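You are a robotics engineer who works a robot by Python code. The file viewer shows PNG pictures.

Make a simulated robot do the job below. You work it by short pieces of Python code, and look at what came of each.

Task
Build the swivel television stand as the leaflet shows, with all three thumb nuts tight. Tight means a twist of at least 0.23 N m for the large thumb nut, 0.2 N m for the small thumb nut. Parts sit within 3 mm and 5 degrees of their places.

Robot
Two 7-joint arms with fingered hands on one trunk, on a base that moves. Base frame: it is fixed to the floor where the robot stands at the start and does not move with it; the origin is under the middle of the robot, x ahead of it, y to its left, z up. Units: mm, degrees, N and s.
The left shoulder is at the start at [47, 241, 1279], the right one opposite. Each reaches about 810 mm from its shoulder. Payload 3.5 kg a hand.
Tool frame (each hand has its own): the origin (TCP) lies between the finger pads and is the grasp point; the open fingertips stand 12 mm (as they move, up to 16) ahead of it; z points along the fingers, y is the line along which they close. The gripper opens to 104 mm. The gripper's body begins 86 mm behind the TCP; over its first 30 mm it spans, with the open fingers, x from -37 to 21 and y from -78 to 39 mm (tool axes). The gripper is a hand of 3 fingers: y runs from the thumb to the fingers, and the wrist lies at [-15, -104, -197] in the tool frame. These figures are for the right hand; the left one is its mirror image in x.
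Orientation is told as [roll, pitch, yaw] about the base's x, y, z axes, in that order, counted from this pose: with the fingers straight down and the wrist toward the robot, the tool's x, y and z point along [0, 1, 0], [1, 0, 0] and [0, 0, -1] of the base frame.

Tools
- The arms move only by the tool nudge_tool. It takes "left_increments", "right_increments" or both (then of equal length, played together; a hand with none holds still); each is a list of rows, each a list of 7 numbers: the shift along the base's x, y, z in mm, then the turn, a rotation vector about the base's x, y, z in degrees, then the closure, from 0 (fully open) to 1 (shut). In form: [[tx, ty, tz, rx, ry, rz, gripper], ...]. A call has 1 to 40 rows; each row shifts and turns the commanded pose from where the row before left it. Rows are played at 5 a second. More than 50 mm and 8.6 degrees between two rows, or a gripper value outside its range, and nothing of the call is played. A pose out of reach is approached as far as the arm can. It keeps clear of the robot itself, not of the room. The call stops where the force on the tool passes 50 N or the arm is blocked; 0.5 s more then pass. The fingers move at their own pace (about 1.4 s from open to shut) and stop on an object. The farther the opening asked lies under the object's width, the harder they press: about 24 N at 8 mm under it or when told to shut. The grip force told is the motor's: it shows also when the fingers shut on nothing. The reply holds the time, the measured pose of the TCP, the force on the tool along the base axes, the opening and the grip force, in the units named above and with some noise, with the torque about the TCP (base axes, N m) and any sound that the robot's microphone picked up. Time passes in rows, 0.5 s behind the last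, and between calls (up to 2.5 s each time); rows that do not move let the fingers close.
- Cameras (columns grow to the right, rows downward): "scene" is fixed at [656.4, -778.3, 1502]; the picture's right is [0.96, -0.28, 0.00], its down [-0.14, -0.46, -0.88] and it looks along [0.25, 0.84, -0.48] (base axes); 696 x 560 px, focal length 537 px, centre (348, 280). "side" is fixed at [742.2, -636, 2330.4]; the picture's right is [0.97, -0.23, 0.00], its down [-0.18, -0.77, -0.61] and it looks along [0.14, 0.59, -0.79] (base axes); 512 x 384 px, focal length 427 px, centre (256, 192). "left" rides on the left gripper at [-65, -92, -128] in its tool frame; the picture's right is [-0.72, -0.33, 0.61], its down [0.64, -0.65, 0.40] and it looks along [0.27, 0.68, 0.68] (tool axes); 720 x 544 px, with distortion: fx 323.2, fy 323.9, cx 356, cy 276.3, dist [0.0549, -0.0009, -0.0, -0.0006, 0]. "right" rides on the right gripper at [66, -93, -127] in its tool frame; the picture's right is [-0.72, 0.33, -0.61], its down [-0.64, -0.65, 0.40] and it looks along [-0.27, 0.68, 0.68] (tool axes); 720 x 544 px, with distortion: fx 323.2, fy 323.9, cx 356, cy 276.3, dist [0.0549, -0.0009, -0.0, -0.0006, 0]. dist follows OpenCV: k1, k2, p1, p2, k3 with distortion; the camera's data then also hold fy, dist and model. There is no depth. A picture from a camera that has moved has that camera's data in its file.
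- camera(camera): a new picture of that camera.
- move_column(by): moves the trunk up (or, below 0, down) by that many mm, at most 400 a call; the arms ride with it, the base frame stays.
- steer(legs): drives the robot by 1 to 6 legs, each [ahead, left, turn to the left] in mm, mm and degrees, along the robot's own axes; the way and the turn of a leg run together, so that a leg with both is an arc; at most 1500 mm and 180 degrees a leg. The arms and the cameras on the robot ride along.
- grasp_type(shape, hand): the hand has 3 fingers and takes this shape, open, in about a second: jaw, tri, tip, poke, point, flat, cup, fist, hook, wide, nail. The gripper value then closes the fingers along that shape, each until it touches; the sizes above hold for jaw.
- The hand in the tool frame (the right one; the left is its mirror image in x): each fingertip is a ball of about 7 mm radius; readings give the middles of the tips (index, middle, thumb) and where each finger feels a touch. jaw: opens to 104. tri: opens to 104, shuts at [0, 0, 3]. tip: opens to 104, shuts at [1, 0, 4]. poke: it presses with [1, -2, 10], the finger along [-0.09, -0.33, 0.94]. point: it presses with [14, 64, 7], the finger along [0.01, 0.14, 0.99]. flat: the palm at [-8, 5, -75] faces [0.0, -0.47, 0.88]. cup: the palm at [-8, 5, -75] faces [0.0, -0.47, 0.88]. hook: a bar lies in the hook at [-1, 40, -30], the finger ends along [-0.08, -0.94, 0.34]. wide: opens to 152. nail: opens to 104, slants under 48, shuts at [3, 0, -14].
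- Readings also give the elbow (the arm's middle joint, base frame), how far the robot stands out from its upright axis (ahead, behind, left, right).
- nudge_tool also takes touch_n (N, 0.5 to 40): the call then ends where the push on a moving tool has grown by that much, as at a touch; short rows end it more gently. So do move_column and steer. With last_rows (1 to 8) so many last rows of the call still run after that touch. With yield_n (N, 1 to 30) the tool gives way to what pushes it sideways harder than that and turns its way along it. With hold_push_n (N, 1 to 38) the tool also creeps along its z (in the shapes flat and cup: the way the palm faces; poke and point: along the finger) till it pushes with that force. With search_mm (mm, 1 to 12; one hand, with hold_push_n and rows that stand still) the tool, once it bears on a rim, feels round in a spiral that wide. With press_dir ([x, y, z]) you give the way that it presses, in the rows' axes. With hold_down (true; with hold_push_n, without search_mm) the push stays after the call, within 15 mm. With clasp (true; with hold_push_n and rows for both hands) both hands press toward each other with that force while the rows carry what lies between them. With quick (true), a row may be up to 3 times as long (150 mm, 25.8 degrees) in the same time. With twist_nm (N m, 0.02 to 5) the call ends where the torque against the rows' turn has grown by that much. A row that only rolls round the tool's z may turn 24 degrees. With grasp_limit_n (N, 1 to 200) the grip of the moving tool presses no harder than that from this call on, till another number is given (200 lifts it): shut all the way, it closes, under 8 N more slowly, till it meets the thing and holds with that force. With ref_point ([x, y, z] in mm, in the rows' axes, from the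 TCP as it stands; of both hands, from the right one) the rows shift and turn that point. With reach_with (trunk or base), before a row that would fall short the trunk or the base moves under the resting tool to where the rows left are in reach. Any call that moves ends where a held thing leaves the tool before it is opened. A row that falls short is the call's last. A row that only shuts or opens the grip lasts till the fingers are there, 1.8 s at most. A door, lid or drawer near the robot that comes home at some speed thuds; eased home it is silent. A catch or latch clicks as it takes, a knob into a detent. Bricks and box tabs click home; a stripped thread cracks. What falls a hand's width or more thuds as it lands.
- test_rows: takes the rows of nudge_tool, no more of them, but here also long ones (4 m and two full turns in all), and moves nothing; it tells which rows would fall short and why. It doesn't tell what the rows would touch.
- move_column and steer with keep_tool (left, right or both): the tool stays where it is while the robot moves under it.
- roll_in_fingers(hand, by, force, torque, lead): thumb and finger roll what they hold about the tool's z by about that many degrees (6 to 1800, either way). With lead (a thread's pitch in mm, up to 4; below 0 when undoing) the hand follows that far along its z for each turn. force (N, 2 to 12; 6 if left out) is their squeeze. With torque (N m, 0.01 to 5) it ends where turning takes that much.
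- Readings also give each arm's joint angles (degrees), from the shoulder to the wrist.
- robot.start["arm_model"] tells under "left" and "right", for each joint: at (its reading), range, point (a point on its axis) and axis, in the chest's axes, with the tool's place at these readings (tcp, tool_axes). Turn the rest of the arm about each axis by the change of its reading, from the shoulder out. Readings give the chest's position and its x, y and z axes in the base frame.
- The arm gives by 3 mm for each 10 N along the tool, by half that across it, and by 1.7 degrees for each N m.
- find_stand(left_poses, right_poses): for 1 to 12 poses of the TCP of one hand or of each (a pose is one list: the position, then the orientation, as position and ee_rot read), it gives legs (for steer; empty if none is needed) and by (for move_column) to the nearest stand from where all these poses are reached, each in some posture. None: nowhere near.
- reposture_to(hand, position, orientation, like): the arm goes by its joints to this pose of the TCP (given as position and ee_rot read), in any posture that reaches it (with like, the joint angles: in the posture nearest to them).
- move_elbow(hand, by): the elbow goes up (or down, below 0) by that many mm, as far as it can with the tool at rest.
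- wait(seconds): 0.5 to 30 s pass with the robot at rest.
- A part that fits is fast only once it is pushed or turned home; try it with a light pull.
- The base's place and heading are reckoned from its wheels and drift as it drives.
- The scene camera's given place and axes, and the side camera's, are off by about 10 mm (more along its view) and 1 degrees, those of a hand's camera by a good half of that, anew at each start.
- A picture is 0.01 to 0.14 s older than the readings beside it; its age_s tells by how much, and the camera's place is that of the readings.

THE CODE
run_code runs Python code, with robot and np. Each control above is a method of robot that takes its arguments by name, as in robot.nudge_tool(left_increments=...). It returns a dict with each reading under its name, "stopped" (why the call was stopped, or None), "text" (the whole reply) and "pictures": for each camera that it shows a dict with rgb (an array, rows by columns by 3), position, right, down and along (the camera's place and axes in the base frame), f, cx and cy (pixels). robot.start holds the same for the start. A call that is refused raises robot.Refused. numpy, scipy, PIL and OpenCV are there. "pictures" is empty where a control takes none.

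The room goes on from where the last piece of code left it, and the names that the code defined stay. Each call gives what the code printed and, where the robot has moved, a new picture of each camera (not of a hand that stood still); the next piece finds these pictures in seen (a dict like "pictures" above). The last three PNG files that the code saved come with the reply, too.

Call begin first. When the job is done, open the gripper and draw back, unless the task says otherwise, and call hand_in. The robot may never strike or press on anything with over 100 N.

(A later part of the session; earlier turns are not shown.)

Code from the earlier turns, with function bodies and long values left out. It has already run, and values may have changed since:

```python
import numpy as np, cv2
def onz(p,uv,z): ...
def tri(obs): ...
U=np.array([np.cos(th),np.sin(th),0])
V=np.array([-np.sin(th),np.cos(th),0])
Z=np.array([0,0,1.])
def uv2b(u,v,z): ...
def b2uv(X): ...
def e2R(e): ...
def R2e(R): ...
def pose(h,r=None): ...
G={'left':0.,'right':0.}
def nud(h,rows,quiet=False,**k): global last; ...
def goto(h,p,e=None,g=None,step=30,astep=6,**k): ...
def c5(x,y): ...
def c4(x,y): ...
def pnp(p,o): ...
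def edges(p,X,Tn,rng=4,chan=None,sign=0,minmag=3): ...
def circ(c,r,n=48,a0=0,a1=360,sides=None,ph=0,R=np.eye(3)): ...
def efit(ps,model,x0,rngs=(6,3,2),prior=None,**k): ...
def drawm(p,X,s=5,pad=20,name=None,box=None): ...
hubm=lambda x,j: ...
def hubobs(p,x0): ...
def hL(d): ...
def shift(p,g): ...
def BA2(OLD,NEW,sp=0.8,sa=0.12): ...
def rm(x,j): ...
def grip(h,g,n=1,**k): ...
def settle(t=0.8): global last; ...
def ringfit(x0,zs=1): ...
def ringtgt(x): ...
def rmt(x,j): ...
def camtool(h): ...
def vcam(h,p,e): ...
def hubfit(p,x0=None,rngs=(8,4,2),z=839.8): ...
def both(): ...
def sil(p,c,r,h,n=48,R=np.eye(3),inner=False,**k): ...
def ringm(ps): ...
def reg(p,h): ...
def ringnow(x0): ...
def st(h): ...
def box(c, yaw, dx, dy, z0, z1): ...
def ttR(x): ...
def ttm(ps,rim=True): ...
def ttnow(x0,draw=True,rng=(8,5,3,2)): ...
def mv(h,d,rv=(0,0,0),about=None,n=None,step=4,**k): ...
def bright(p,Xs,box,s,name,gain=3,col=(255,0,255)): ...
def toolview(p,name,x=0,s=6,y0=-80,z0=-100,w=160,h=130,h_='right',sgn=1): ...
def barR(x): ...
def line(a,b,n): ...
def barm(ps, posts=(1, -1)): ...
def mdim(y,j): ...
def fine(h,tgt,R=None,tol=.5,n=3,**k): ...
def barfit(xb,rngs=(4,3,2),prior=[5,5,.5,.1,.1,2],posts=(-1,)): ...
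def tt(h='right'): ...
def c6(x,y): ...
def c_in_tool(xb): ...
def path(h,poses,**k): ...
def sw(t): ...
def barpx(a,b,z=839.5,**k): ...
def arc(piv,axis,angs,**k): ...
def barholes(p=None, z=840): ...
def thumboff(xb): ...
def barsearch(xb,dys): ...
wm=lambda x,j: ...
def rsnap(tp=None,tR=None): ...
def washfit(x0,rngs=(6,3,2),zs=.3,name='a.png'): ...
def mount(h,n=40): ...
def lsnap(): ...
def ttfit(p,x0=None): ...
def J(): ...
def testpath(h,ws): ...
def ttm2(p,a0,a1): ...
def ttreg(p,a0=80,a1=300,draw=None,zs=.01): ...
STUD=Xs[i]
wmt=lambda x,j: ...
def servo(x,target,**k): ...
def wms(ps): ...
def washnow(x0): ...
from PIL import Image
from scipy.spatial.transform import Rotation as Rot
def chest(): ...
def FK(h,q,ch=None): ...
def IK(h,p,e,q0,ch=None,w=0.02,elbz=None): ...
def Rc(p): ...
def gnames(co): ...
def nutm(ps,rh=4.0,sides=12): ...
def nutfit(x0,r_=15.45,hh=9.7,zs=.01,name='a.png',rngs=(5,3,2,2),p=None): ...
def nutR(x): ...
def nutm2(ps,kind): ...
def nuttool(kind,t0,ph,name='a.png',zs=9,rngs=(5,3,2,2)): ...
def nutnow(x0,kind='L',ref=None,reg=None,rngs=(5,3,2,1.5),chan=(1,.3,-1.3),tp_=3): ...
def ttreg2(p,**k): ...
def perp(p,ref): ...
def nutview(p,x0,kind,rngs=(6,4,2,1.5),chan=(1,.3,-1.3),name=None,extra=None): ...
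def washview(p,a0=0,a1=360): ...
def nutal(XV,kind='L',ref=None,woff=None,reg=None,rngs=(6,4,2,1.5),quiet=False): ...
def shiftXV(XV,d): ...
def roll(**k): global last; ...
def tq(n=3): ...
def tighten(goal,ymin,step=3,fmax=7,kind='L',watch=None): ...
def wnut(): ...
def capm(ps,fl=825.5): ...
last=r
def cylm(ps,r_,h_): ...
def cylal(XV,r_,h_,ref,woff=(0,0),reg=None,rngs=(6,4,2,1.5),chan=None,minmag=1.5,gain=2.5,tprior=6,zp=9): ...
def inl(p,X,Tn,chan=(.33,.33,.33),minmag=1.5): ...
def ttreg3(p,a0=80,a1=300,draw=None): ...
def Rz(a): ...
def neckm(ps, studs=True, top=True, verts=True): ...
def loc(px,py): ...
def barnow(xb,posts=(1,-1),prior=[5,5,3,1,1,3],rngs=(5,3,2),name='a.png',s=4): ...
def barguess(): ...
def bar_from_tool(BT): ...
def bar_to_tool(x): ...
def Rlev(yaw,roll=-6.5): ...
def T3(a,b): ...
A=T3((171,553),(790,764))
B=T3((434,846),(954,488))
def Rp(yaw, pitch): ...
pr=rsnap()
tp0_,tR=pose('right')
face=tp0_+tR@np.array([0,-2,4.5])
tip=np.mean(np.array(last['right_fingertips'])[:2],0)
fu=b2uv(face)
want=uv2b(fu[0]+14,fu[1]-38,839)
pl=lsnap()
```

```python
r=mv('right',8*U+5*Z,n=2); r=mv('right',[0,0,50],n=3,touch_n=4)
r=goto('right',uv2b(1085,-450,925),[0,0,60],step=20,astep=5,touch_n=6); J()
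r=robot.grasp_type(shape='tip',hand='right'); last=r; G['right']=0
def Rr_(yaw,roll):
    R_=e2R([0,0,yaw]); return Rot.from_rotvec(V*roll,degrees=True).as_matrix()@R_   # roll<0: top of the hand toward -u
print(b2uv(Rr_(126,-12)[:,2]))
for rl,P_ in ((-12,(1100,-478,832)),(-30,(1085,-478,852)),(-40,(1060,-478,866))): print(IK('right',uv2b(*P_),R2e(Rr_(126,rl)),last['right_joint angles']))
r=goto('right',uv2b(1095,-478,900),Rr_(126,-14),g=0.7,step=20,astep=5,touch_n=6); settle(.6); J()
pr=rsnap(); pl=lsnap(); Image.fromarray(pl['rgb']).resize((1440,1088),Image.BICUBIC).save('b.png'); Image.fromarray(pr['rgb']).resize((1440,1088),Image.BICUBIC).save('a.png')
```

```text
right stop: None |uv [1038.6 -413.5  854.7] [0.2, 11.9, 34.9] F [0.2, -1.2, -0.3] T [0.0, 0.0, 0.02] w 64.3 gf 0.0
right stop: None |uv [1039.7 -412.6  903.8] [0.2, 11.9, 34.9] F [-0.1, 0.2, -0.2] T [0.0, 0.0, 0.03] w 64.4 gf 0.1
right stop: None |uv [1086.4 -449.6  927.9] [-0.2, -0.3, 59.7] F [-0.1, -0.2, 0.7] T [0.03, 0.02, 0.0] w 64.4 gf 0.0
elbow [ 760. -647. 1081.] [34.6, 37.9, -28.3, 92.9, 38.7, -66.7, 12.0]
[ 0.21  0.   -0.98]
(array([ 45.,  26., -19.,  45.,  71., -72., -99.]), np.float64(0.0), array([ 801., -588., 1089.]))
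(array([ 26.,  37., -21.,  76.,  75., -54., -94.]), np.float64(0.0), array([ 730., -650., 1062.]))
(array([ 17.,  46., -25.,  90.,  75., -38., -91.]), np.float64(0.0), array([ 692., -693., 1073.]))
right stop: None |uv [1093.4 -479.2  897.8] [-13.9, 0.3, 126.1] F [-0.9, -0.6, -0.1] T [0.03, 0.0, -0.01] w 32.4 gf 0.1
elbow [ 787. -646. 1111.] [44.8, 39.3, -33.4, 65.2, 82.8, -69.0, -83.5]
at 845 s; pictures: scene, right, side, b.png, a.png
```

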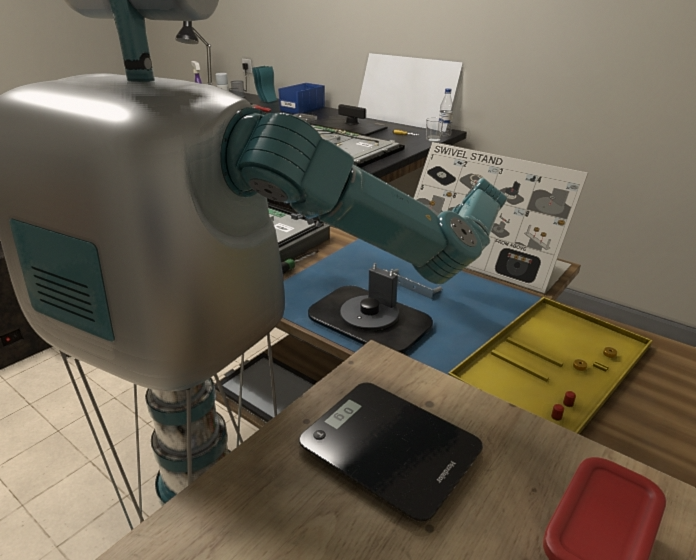

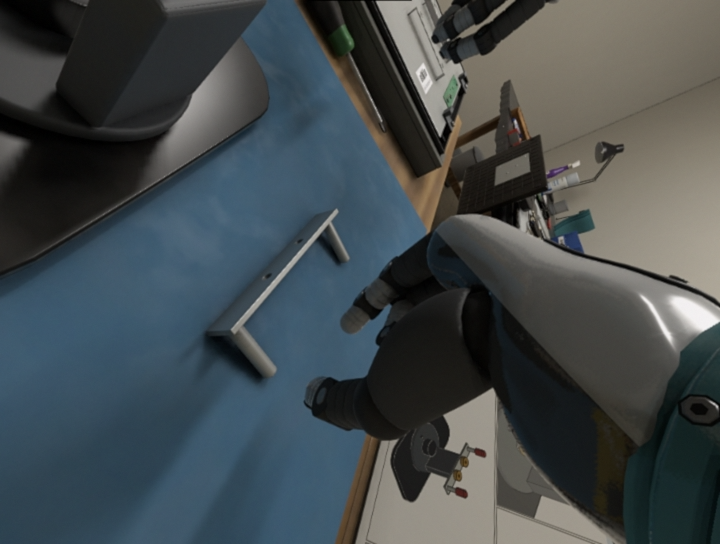

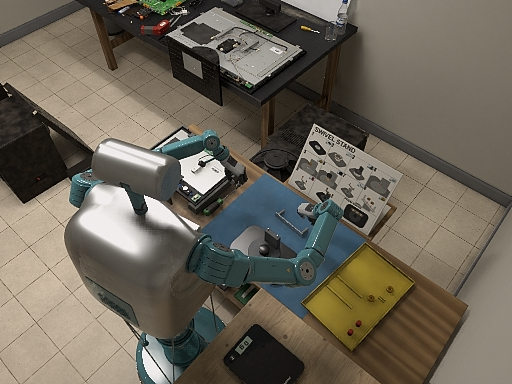

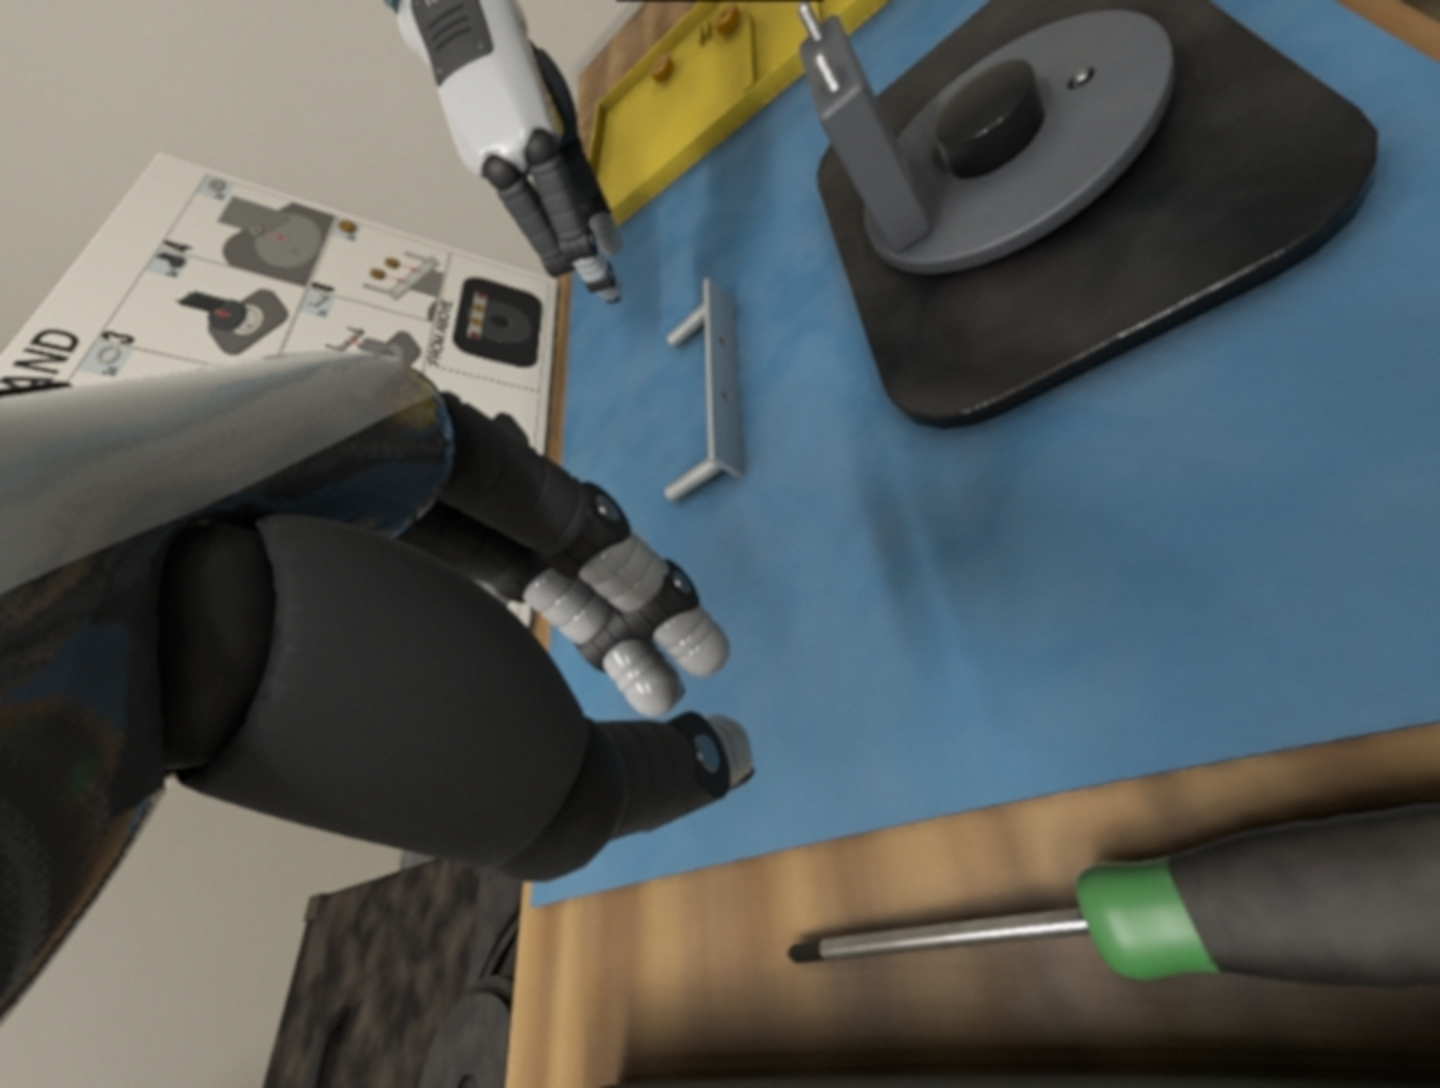

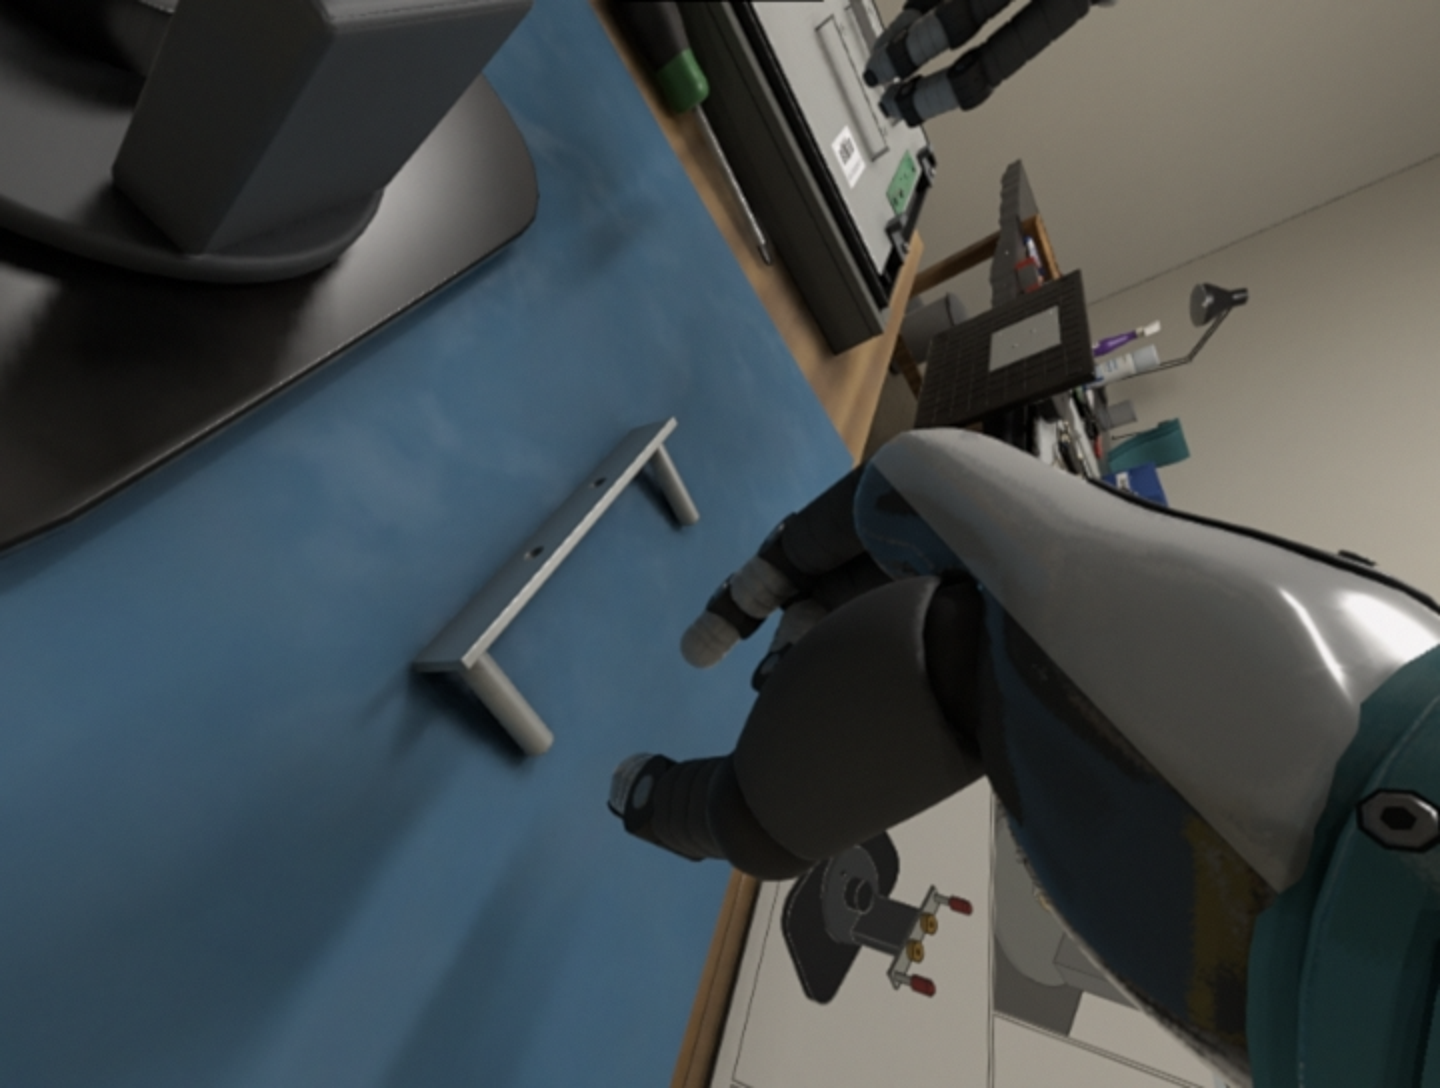

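```python
PTIP=T3((541,744),(672,340)); PT2=T3((691,519),(671,493)); A=T3((673,421),(712,459)); B=T3((468,662),(706,281))
E1=onz(pr,(415/2,665/2),822.5); E2=onz(pr,(632/2,430/2),822.5); print(b2uv(E1),b2uv(E2))
print(b2uv(onz(pr,(541/2,744/2),827.5)))
```

```text
[1102.13 -480.72  830.9 ] [0.2, 0.2]
[1110.31 -347.98  830.6 ] [0.0, 0.0]
[1066.44 -336.75  848.  ] [0.3, 0.3]
[1057.67 -485.26  848.4 ] [0.1, 0.1]
[1054.43 -484.48  822.5 ] [1062.71 -333.32  822.5 ]
[1104.16 -479.22  827.5 ]
at 845 s; pictures: none, as the robot has not moved
```

```python
Vb=Rz(-3.4)@V; Ub=Rz(-3.4)@U
def Rq(roll): return Rot.from_rotvec(Vb*roll,degrees=True).as_matrix()@e2R([0,0,122.6])
PP=uv2b(1095.5,-479.6,831)
R_=Rq(-12); tipc=np.array([0,-0.7,3.5])
r=goto('right',PP-R_@tipc+Z*14,R_,g=0.8,step=12,astep=3,touch_n=3); fine('right',PP-R_@tipc+Z*12,R_)
r=mv('right',[0,0,-18],n=12,touch_n=2.5); settle(.5); tt(); J()
pr=rsnap(); tp,tR=pose('right'); tips=np.array(last['right_fingertips'])[[0,2]]@tR.T+tp
bright(pr,np.r_[tips,[PTIP]],(260,280,420,430),5,'a.png',1.8)
```

```text
right stop: None |uv [1093.8 -477.5  848.6] [-12.2, 0.1, 123.0] F [0.5, -0.6, 0.7] T [0.02, 0.02, -0.03] w 21.1 gf 0.1
right stop: None |uv [1093.8 -481.   845.8] [-11.8, 0.1, 122.9] F [-0.7, 0.2, 0.4] T [0.02, 0.01, 0.03] w 21.1 gf 0.1
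right stop: stopped in row 10 (right hand): the force on the tool changed by as much as was asked; the |uv [1095.3 -478.5  835.7] [-11.9, 0.1, 122.9] F [0.7, 0.7, 0.9] T [-0.01, -0.02, -0.03] w 20.9 gf 0.1
tips [[0.4, 18.0, 3.5], [-8.0, -4.5, -47.2], [-0.2, -17.7, 3.2]] touch [[3.0, 21.1, 12.6], None, None] meanF [-0.18, 0.1, 0.55]
elbow [ 794. -615. 1097.] [44.5, 33.2, -33.6, 51.3, 82.1, -64.4, -90.7]
at 854 s; pictures: scene, right, side, a.png
```

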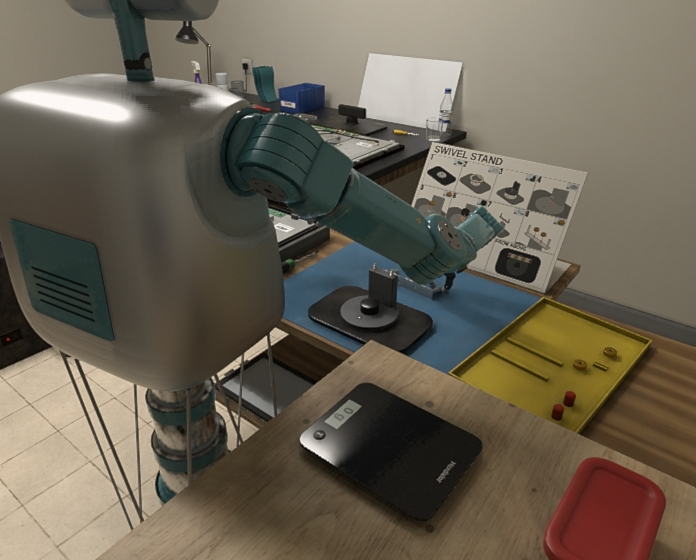

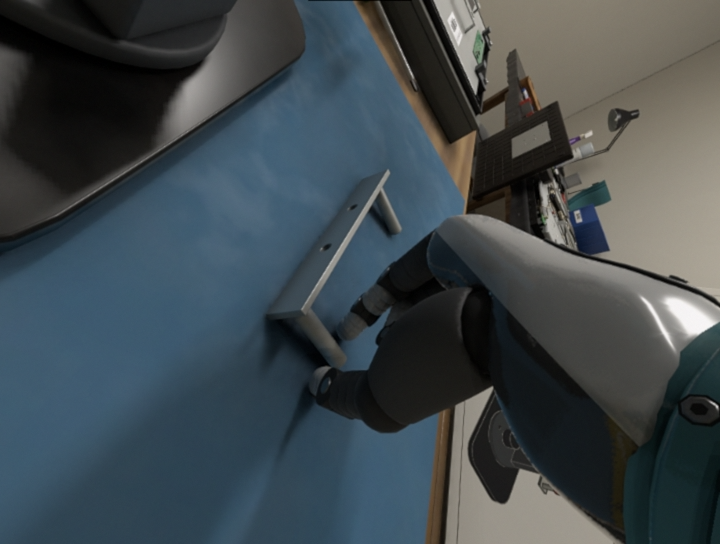

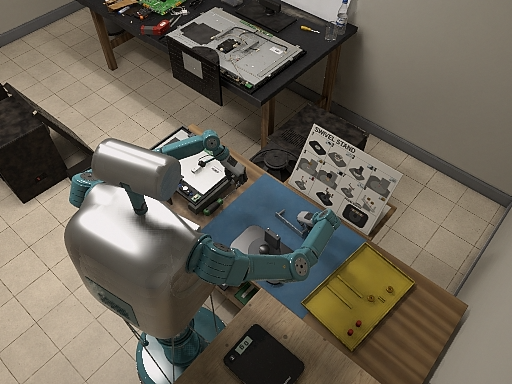

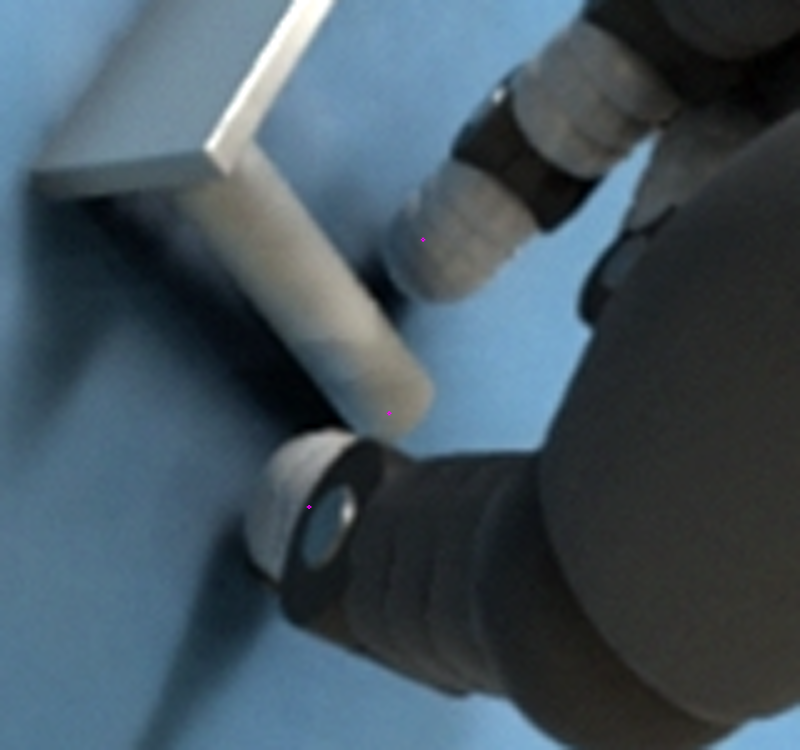

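```python
r=mv('right',-4*Ub+0.2*Z,n=3,touch_n=3)
r=grip('right',1,n=2,grasp_limit_n=4); settle(.8); st('right'); tt()
pr=rsnap(); bright(pr,[PTIP],(240,260,420,430),4,'b.png',1.8)
tp,tR=pose('right'); PIV=uv2b(1053.5,-478,822.8); pc=tp+tR@tipc; print(b2uv(pc-PIV))
def hinge(dth,droll,n=3,**k):
    tp,tR=pose('right'); pc=tp+tR@tipc
    rows=[]; P0_,R0_=tp,tR
    for i in range(1,n+1):
        pi_=PIV+Rot.from_rotvec(-Vb*dth*i/n,degrees=True).apply(pc-PIV); Ri=Rot.from_rotvec(-Vb*droll*i/n,degrees=True).as_matrix()@tR
        Pi=pi_-Ri@tipc; rows.append([*(Pi-P0_),*(-Vb*droll/n),G['right']]); P0_=Pi
    return nud('right',rows,**k)
r=hinge(14,8,n=4,touch_n=5); settle(.5); tt()
pr=rsnap(); bright(pr,[PTIP],(240,260,420,430),4,'a.png',1.8)
```

```text
right stop: None |uv [1091.5 -479.5  835.4] [-11.9, 0.1, 122.8] F [-0.5, 0.7, 0.1] T [-0.01, 0.01, 0.02] w 21.0 gf 0.1
right stop: None |uv [1091.5 -479.   835.6] [-11.9, 0.1, 122.8] F [-1.0, 1.1, 1.0] T [0.03, 0.04, -0.02] w 3.8 gf 3.8
right stop: None |uv [1091.5 -479.   835.6] [-11.8, 0.1, 122.8] F [-1.1, 0.7, 1.2] T [0.03, 0.01, 0.01] w 3.8 gf 4.2
tips [[1.0, 7.8, 3.7], [-8.7, -3.1, -53.2], [0.2, -12.6, 3.0]] touch [[1.7, 2.4, 6.0], None, [1.2, -6.1, 3.1]] meanF [-0.46, 0.78, 1.21]
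[38.71 -1.71  9.38]
right stop: None |uv [1088.5 -478.5  845. ] [-19.9, 0.1, 122.9] F [-0.5, 0.3, -0.8] T [-0.01, 0.0, 0.02] w 3.8 gf 4.1
tips [[1.5, 7.6, 4.1], [-8.7, -3.1, -53.2], [0.2, -12.6, 3.0]] touch [[2.1, 1.6, 5.6], None, [0.4, -7.3, 5.0]] meanF [0.11, 0.35, -0.68]
at 859 s; pictures: scene, right, side, b.png, a.png
```

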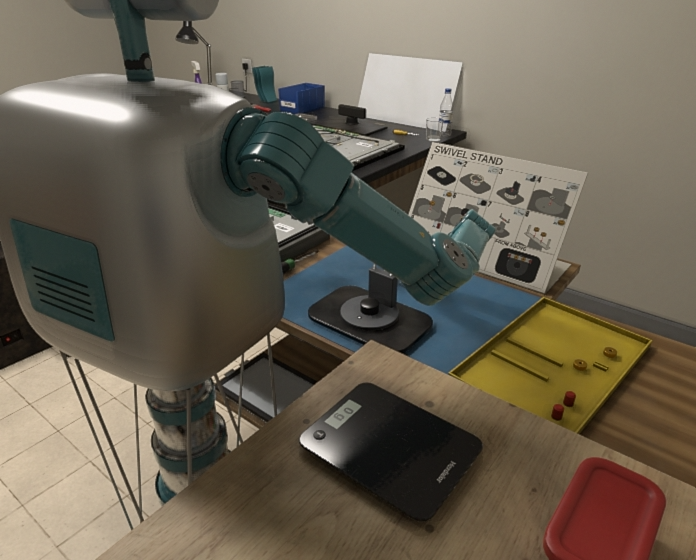

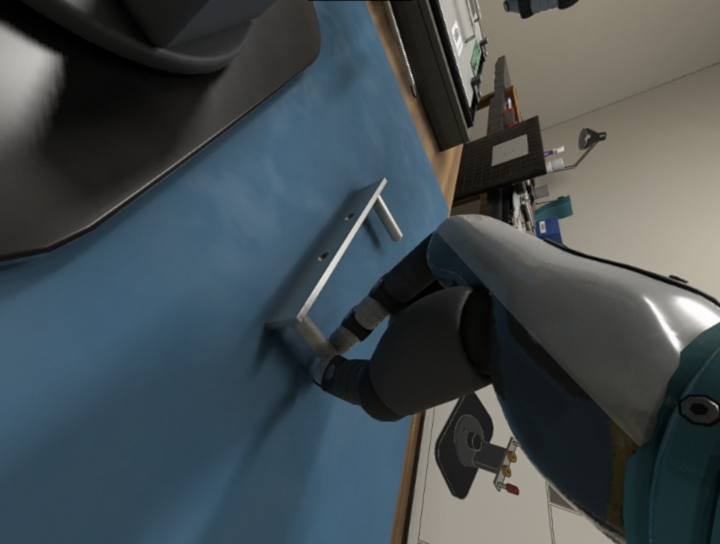

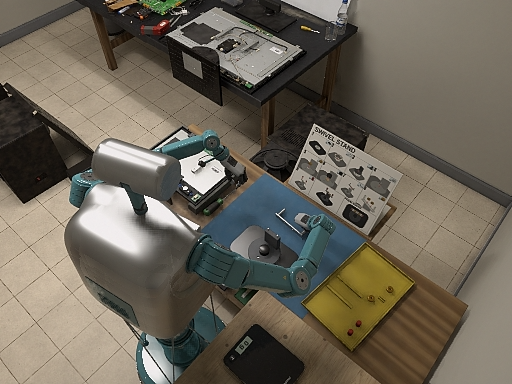

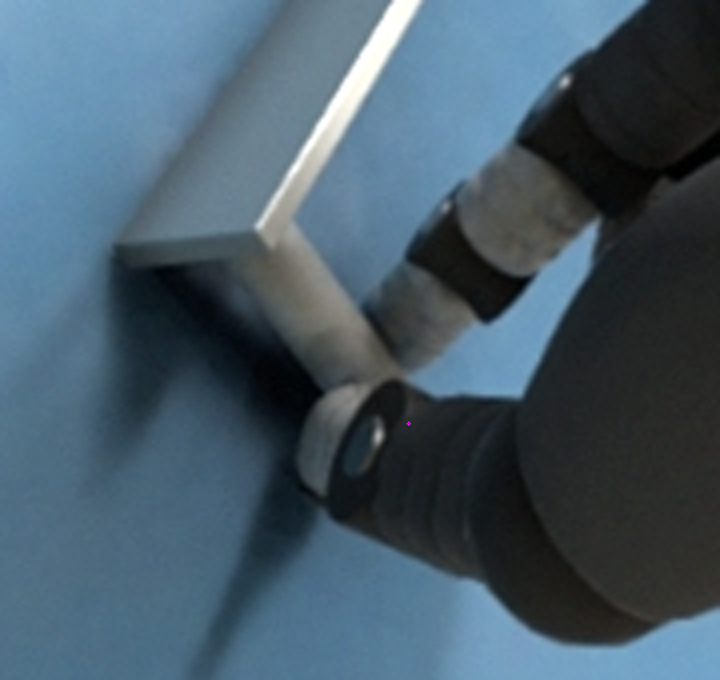

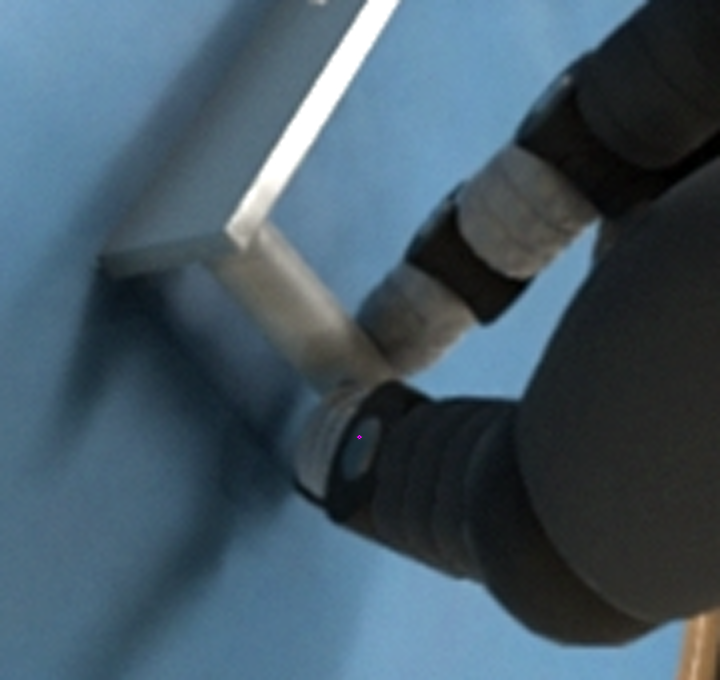

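```python
PIV=PIV-4*Ub
r=hinge(42,18,n=10,touch_n=5); settle(.5); tt(); J()
pl=lsnap(); bright(pl,[PIV],(280,100,440,260),5,'b.png',1.6)
if not r['stopped']:
    r=hinge(38,0,n=10,touch_n=4); settle(.5); tt(); J()
pl=lsnap(); bright(pl,[PIV],(280,100,440,260),5,'a.png',1.6)
```

```text
right stop: stopped in row 7 (right hand): the held thing left the tool; the commanded pose is now the |uv [1077.9 -479.9  855.2] [-28.0, 0.5, 122.6] F [0.0, -0.9, -0.1] T [0.03, 0.03, 0.02] w 0.2 gf 0.9
tips [[2.0, 2.7, 3.8], [-9.4, -3.2, -50.2], [-0.6, -7.4, 2.4]] touch None meanF [0.04, 0.31, 0.44]
elbow [ 731. -668. 1082.] [28.0, 42.7, -29.6, 79.7, 76.1, -48.6, -84.0]
at 861 s; pictures: scene, right, side, b.png, a.png
```

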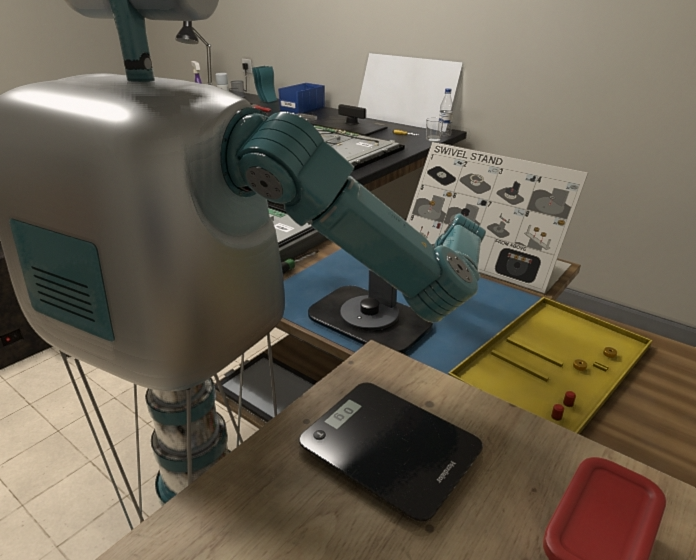

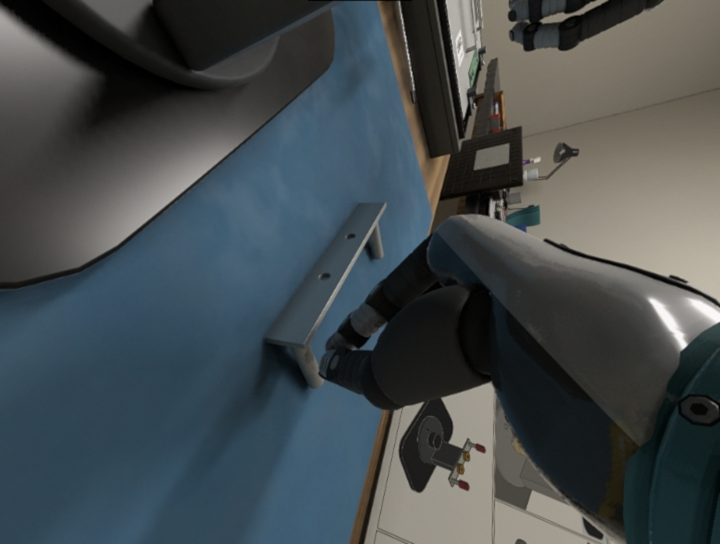

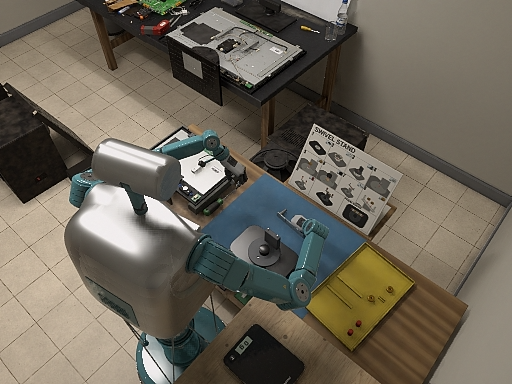

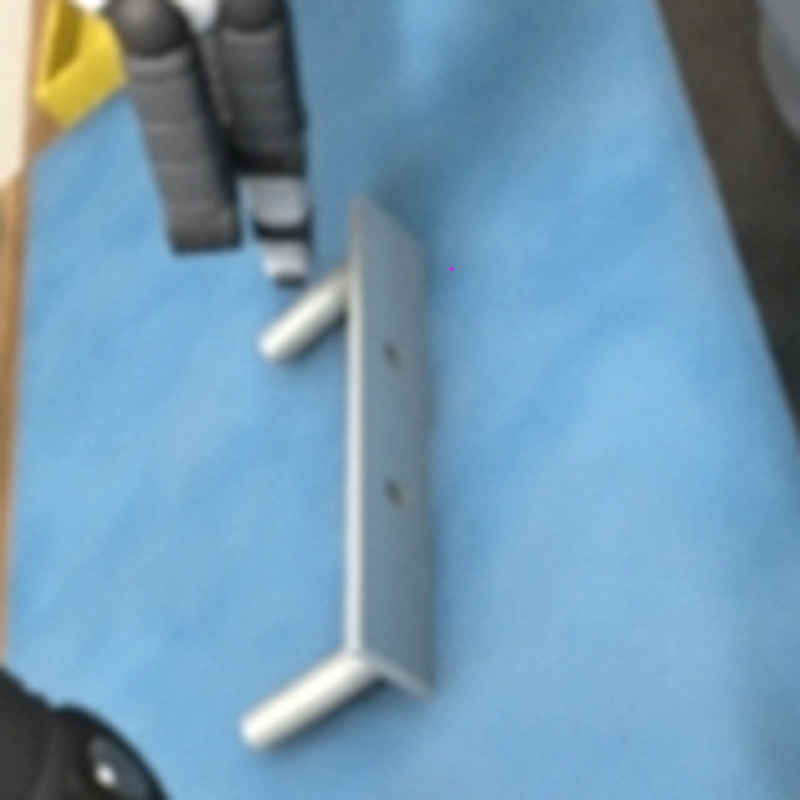

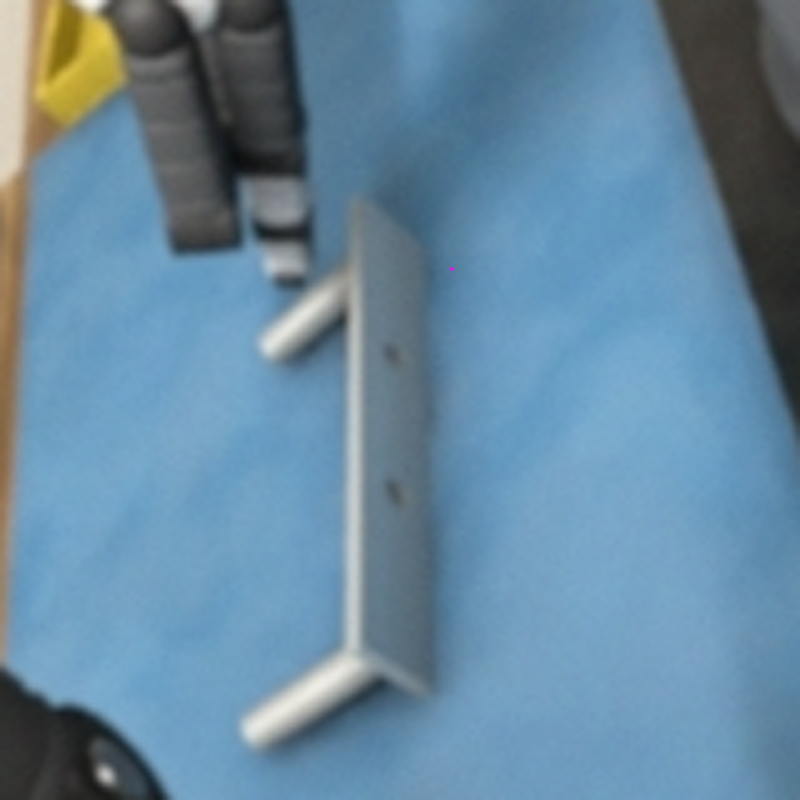

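```python
r=grip('right',0.75,n=1)
r=goto('right',uv2b(1095,-480,865),Rq(-8),step=8,astep=4,touch_n=4); settle(.6); J()
pr=rsnap(); pl=lsnap()
crop_=lambda p,b,s,n,g=1.6: bright(p,[STUD],b,s,n,g)
crop_(pr,(200,140,440,400),4,'a.png'); crop_(pl,(300,110,420,270),6,'b.png')
```

```text
right stop: None |uv [1078.  -480.1  855.7] [-28.1, 0.5, 122.8] F [0.1, -1.0, -0.3] T [0.0, -0.02, 0.02] w 25.9 gf 0.1
right stop: None |uv [1095.6 -478.6  864.7] [-7.7, -0.1, 122.6] F [0.7, -0.1, -0.8] T [0.01, -0.01, 0.02] w 26.1 gf 0.1
elbow [ 800. -618. 1105.] [47.6, 34.1, -33.8, 52.7, 82.1, -70.2, -85.2]
at 865 s; pictures: scene, right, side, a.png, b.png
```

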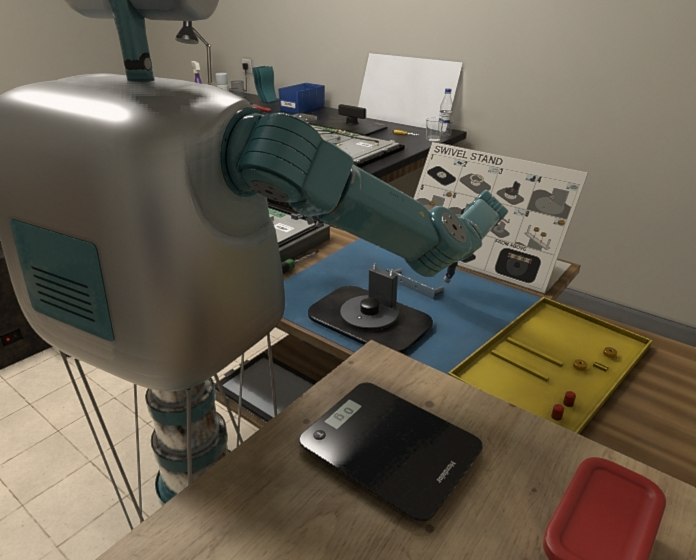

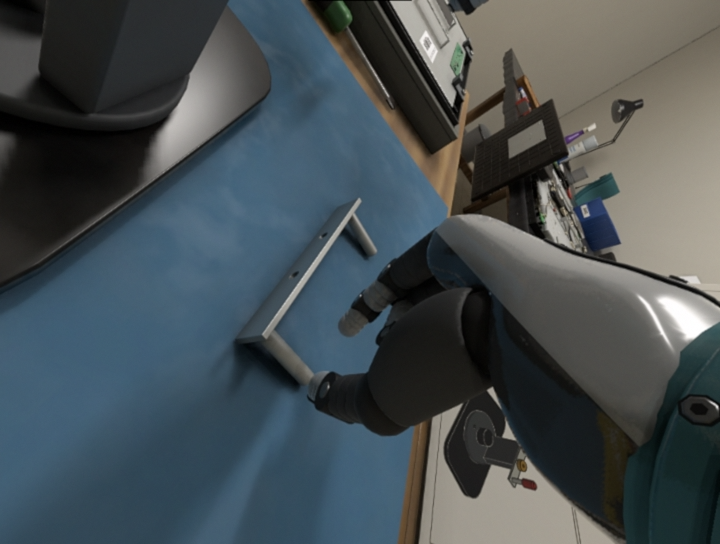

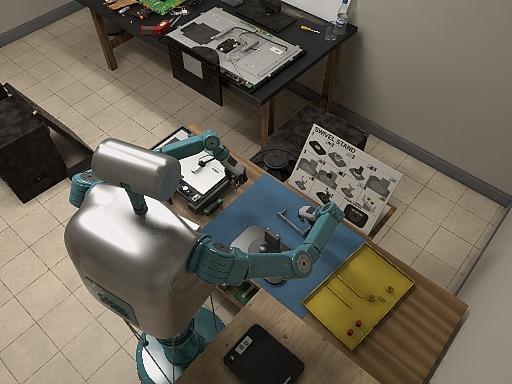

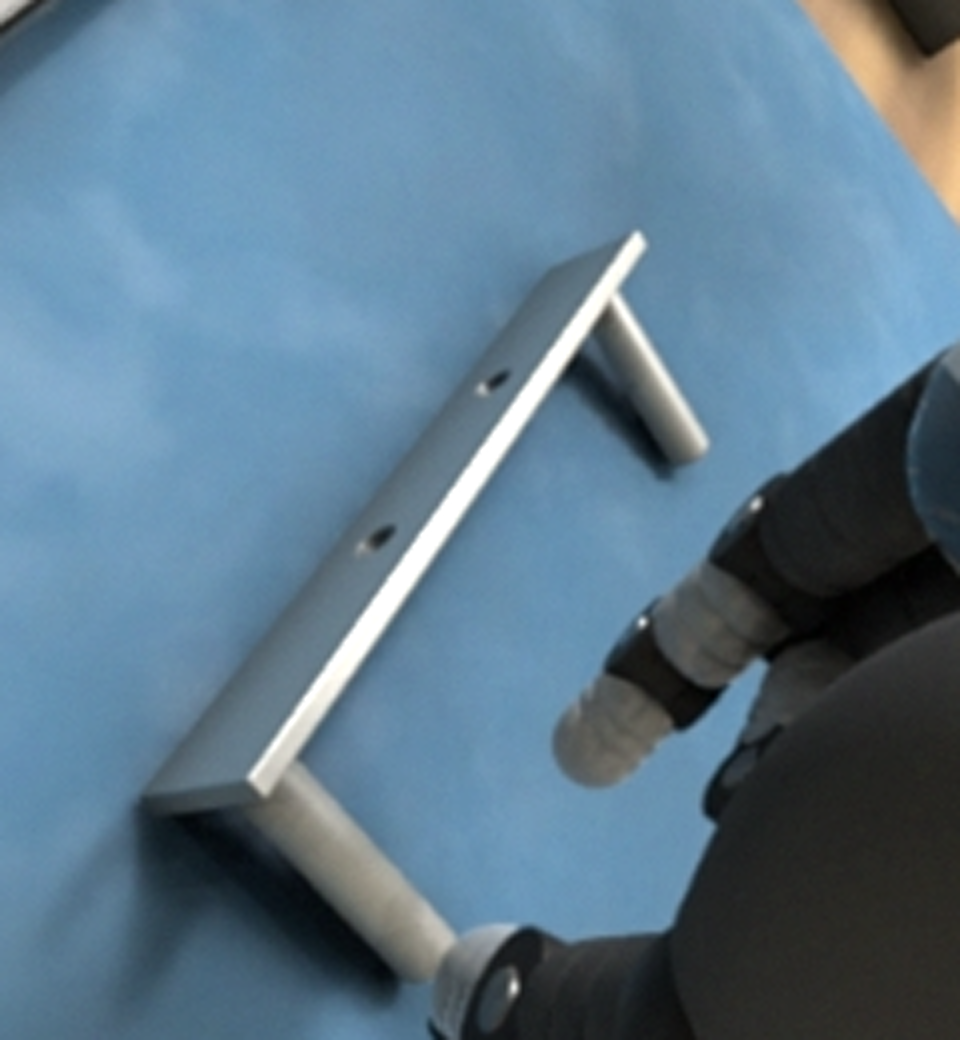

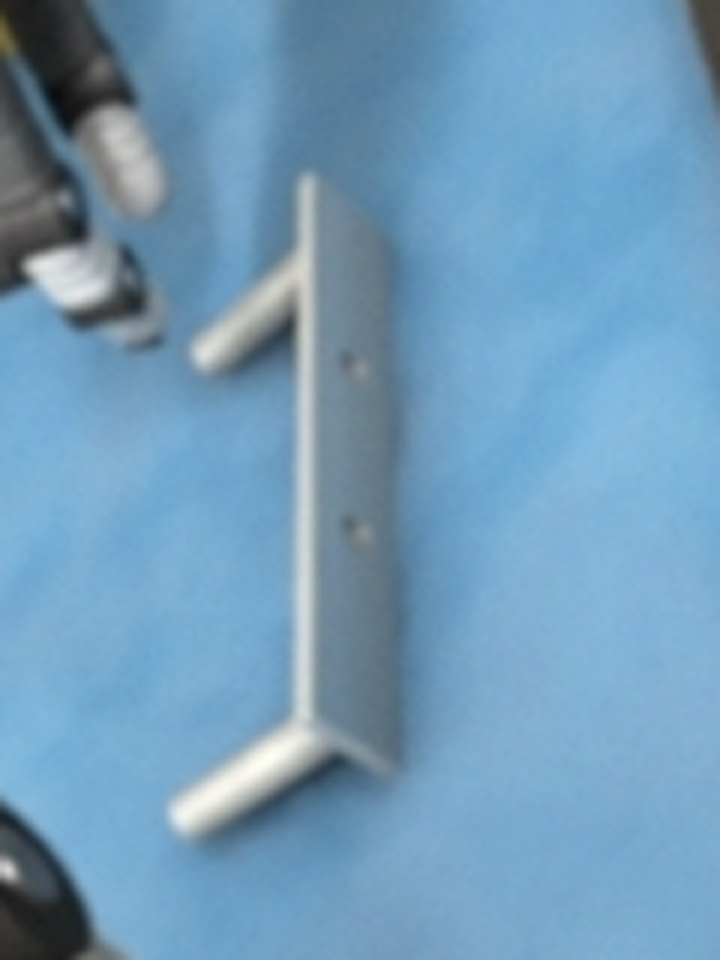

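```python
def TT(a,sa,oa,b,sb,ob):
    X,e=tri([(pr,(oa[0]+a[0]/sa-.5,oa[1]+a[1]/sa-.5)),(pl,(ob[0]+b[0]/sb-.5,ob[1]+b[1]/sb-.5))]); print(b2uv(X),e); return np.array(X)
B=TT((259,786),4,(200,140),(309,176),6,(300,110)); A=TT((641,238),4,(200,140),(305,722),6,(300,110))
Vb=(A-B); Vb[2]=0; Vb/=np.linalg.norm(Vb); Ub=np.cross(Vb,Z); yb=np.degrees(np.arctan2(Vb[1],Vb[0])); print(yb)
def Rq(roll): return Rot.from_rotvec(Vb*roll,degrees=True).as_matrix()@e2R([0,0,yb])
PP=B+Vb*9.5+Ub*19; PP[2]=832; R_=Rq(-4); print(b2uv(PP))
r=goto('right',PP-R_@tipc+Z*22,R_,g=0.8,step=8,astep=3,touch_n=3); fine('right',PP-R_@tipc+Z*12,R_,touch_n=3)
r=mv('right',[0,0,-18],n=12,touch_n=2.5); settle(.5); tt(); J()
r=grip('right',1,n=2,grasp_limit_n=6); settle(.8); st('right'); tt()
pr=rsnap(); bright(pr,[PP],(240,260,420,430),4,'b.png',1.8)
```

```text
[1060.29 -489.14  849.5 ] [0.5, 0.5]
[1073.72 -339.82  848.7 ] [0.1, 0.1]
120.85889134692258
[1080.06 -481.38  832.  ]
right stop: None |uv [1078.1 -481.3  857.1] [-4.4, 0.0, 120.9] F [-0.3, -0.3, 0.2] T [0.04, -0.01, 0.03] w 21.5 gf 0.0
right stop: None |uv [1080.6 -481.2  847.8] [-4.0, 0.0, 120.9] F [0.0, -0.1, -0.4] T [-0.02, 0.02, -0.02] w 21.4 gf 0.1
right stop: stopped in row 11 (right hand): the force on the tool changed by as much as was asked; the |uv [1080.4 -480.7  834.5] [-4.0, 0.0, 120.9] F [0.1, -1.2, 0.7] T [0.04, 0.02, 0.02] w 21.8 gf 0.0
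tips [[-0.3, 17.7, 4.2], [-9.6, -3.9, -46.8], [0.2, -18.7, 2.6]] touch [[2.4, 20.0, 12.6], None, None] meanF [0.61, 0.23, 0.5]
elbow [ 802. -609. 1101.] [46.6, 32.0, -33.6, 47.0, 82.5, -69.9, -86.9]
right stop: None |uv [1079.1 -479.6  835.6] [-4.0, -0.1, 120.9] F [-1.1, 0.7, 1.6] T [0.0, 0.01, -0.03] w 4.9 gf 4.8
right stop: None |uv [1079.1 -480.1  835.1] [-4.0, 0.0, 120.9] F [1.2, 0.2, 0.1] T [0.01, -0.02, -0.03] w 6.6 gf 5.9
tips [[0.9, 8.7, 3.4], [-8.9, -2.4, -52.8], [0.8, -12.0, 2.7]] touch [[0.7, 4.7, 5.1], None, [-0.1, -6.5, 3.9]] meanF [0.17, -0.24, 0.88]
at 875 s; pictures: scene, right, side, b.png
```

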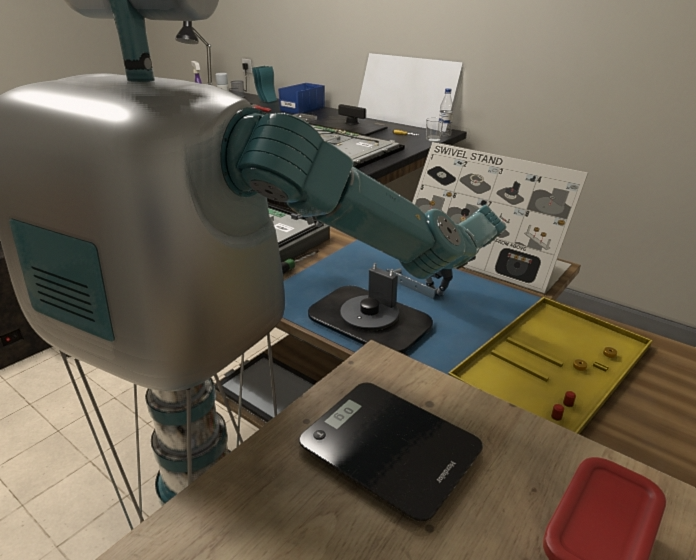

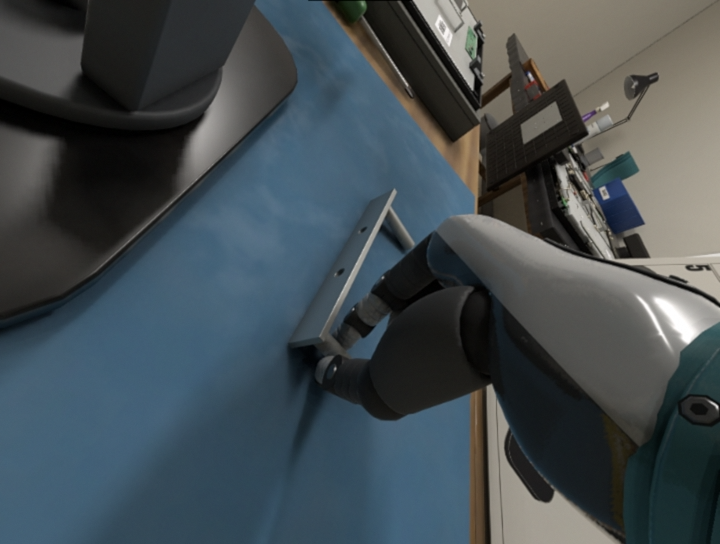

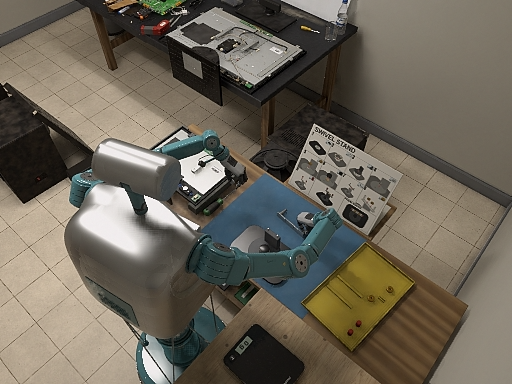

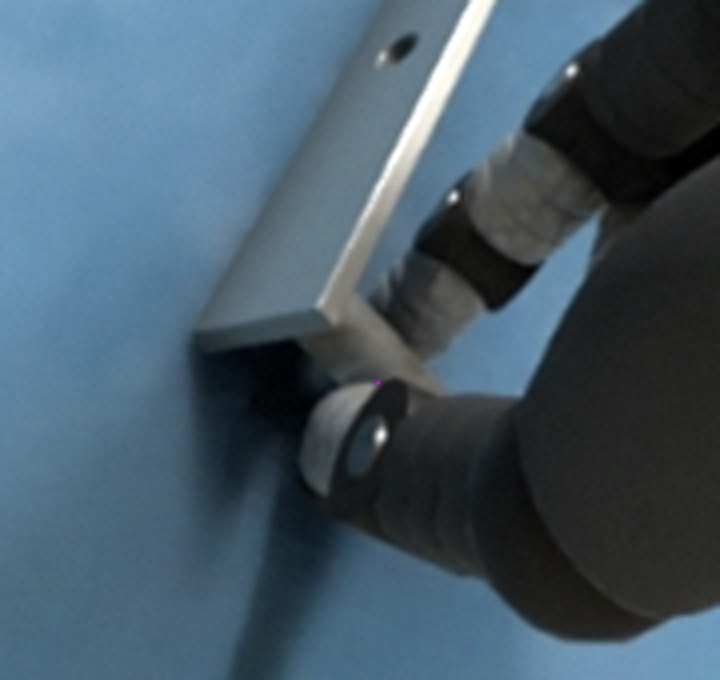

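```python
tp,tR=pose('right'); pc=tp+tR@tipc
PIV=pc-Ub*24.5; PIV[2]=822.3; print(b2uv(pc-PIV))
r=hinge(66,44,n=11); settle(.5); tt(); J()
pl=lsnap(); bright(pl,[PIV],(280,100,440,260),5,'a.png',1.6)
```

```text
[24.4  -2.2   9.31]
right stop: None |uv [1055.2 -479.1  850.4] [-48.1, -0.2, 121.0] F [0.9, -0.3, -0.6] T [0.01, -0.04, 0.01] w 6.2 gf 5.9
tips [[0.9, 8.7, 3.4], [-7.5, -1.8, -59.5], [0.8, -12.0, 2.7]] touch [[0.5, 4.0, 3.4], None, [-0.3, -6.6, 4.2]] meanF [0.23, 0.16, -0.1]
elbow [ 665. -692. 1061.] [10.0, 44.5, -25.1, 93.1, 63.6, -24.3, -85.5]
at 878 s; pictures: scene, right, side, a.png
```

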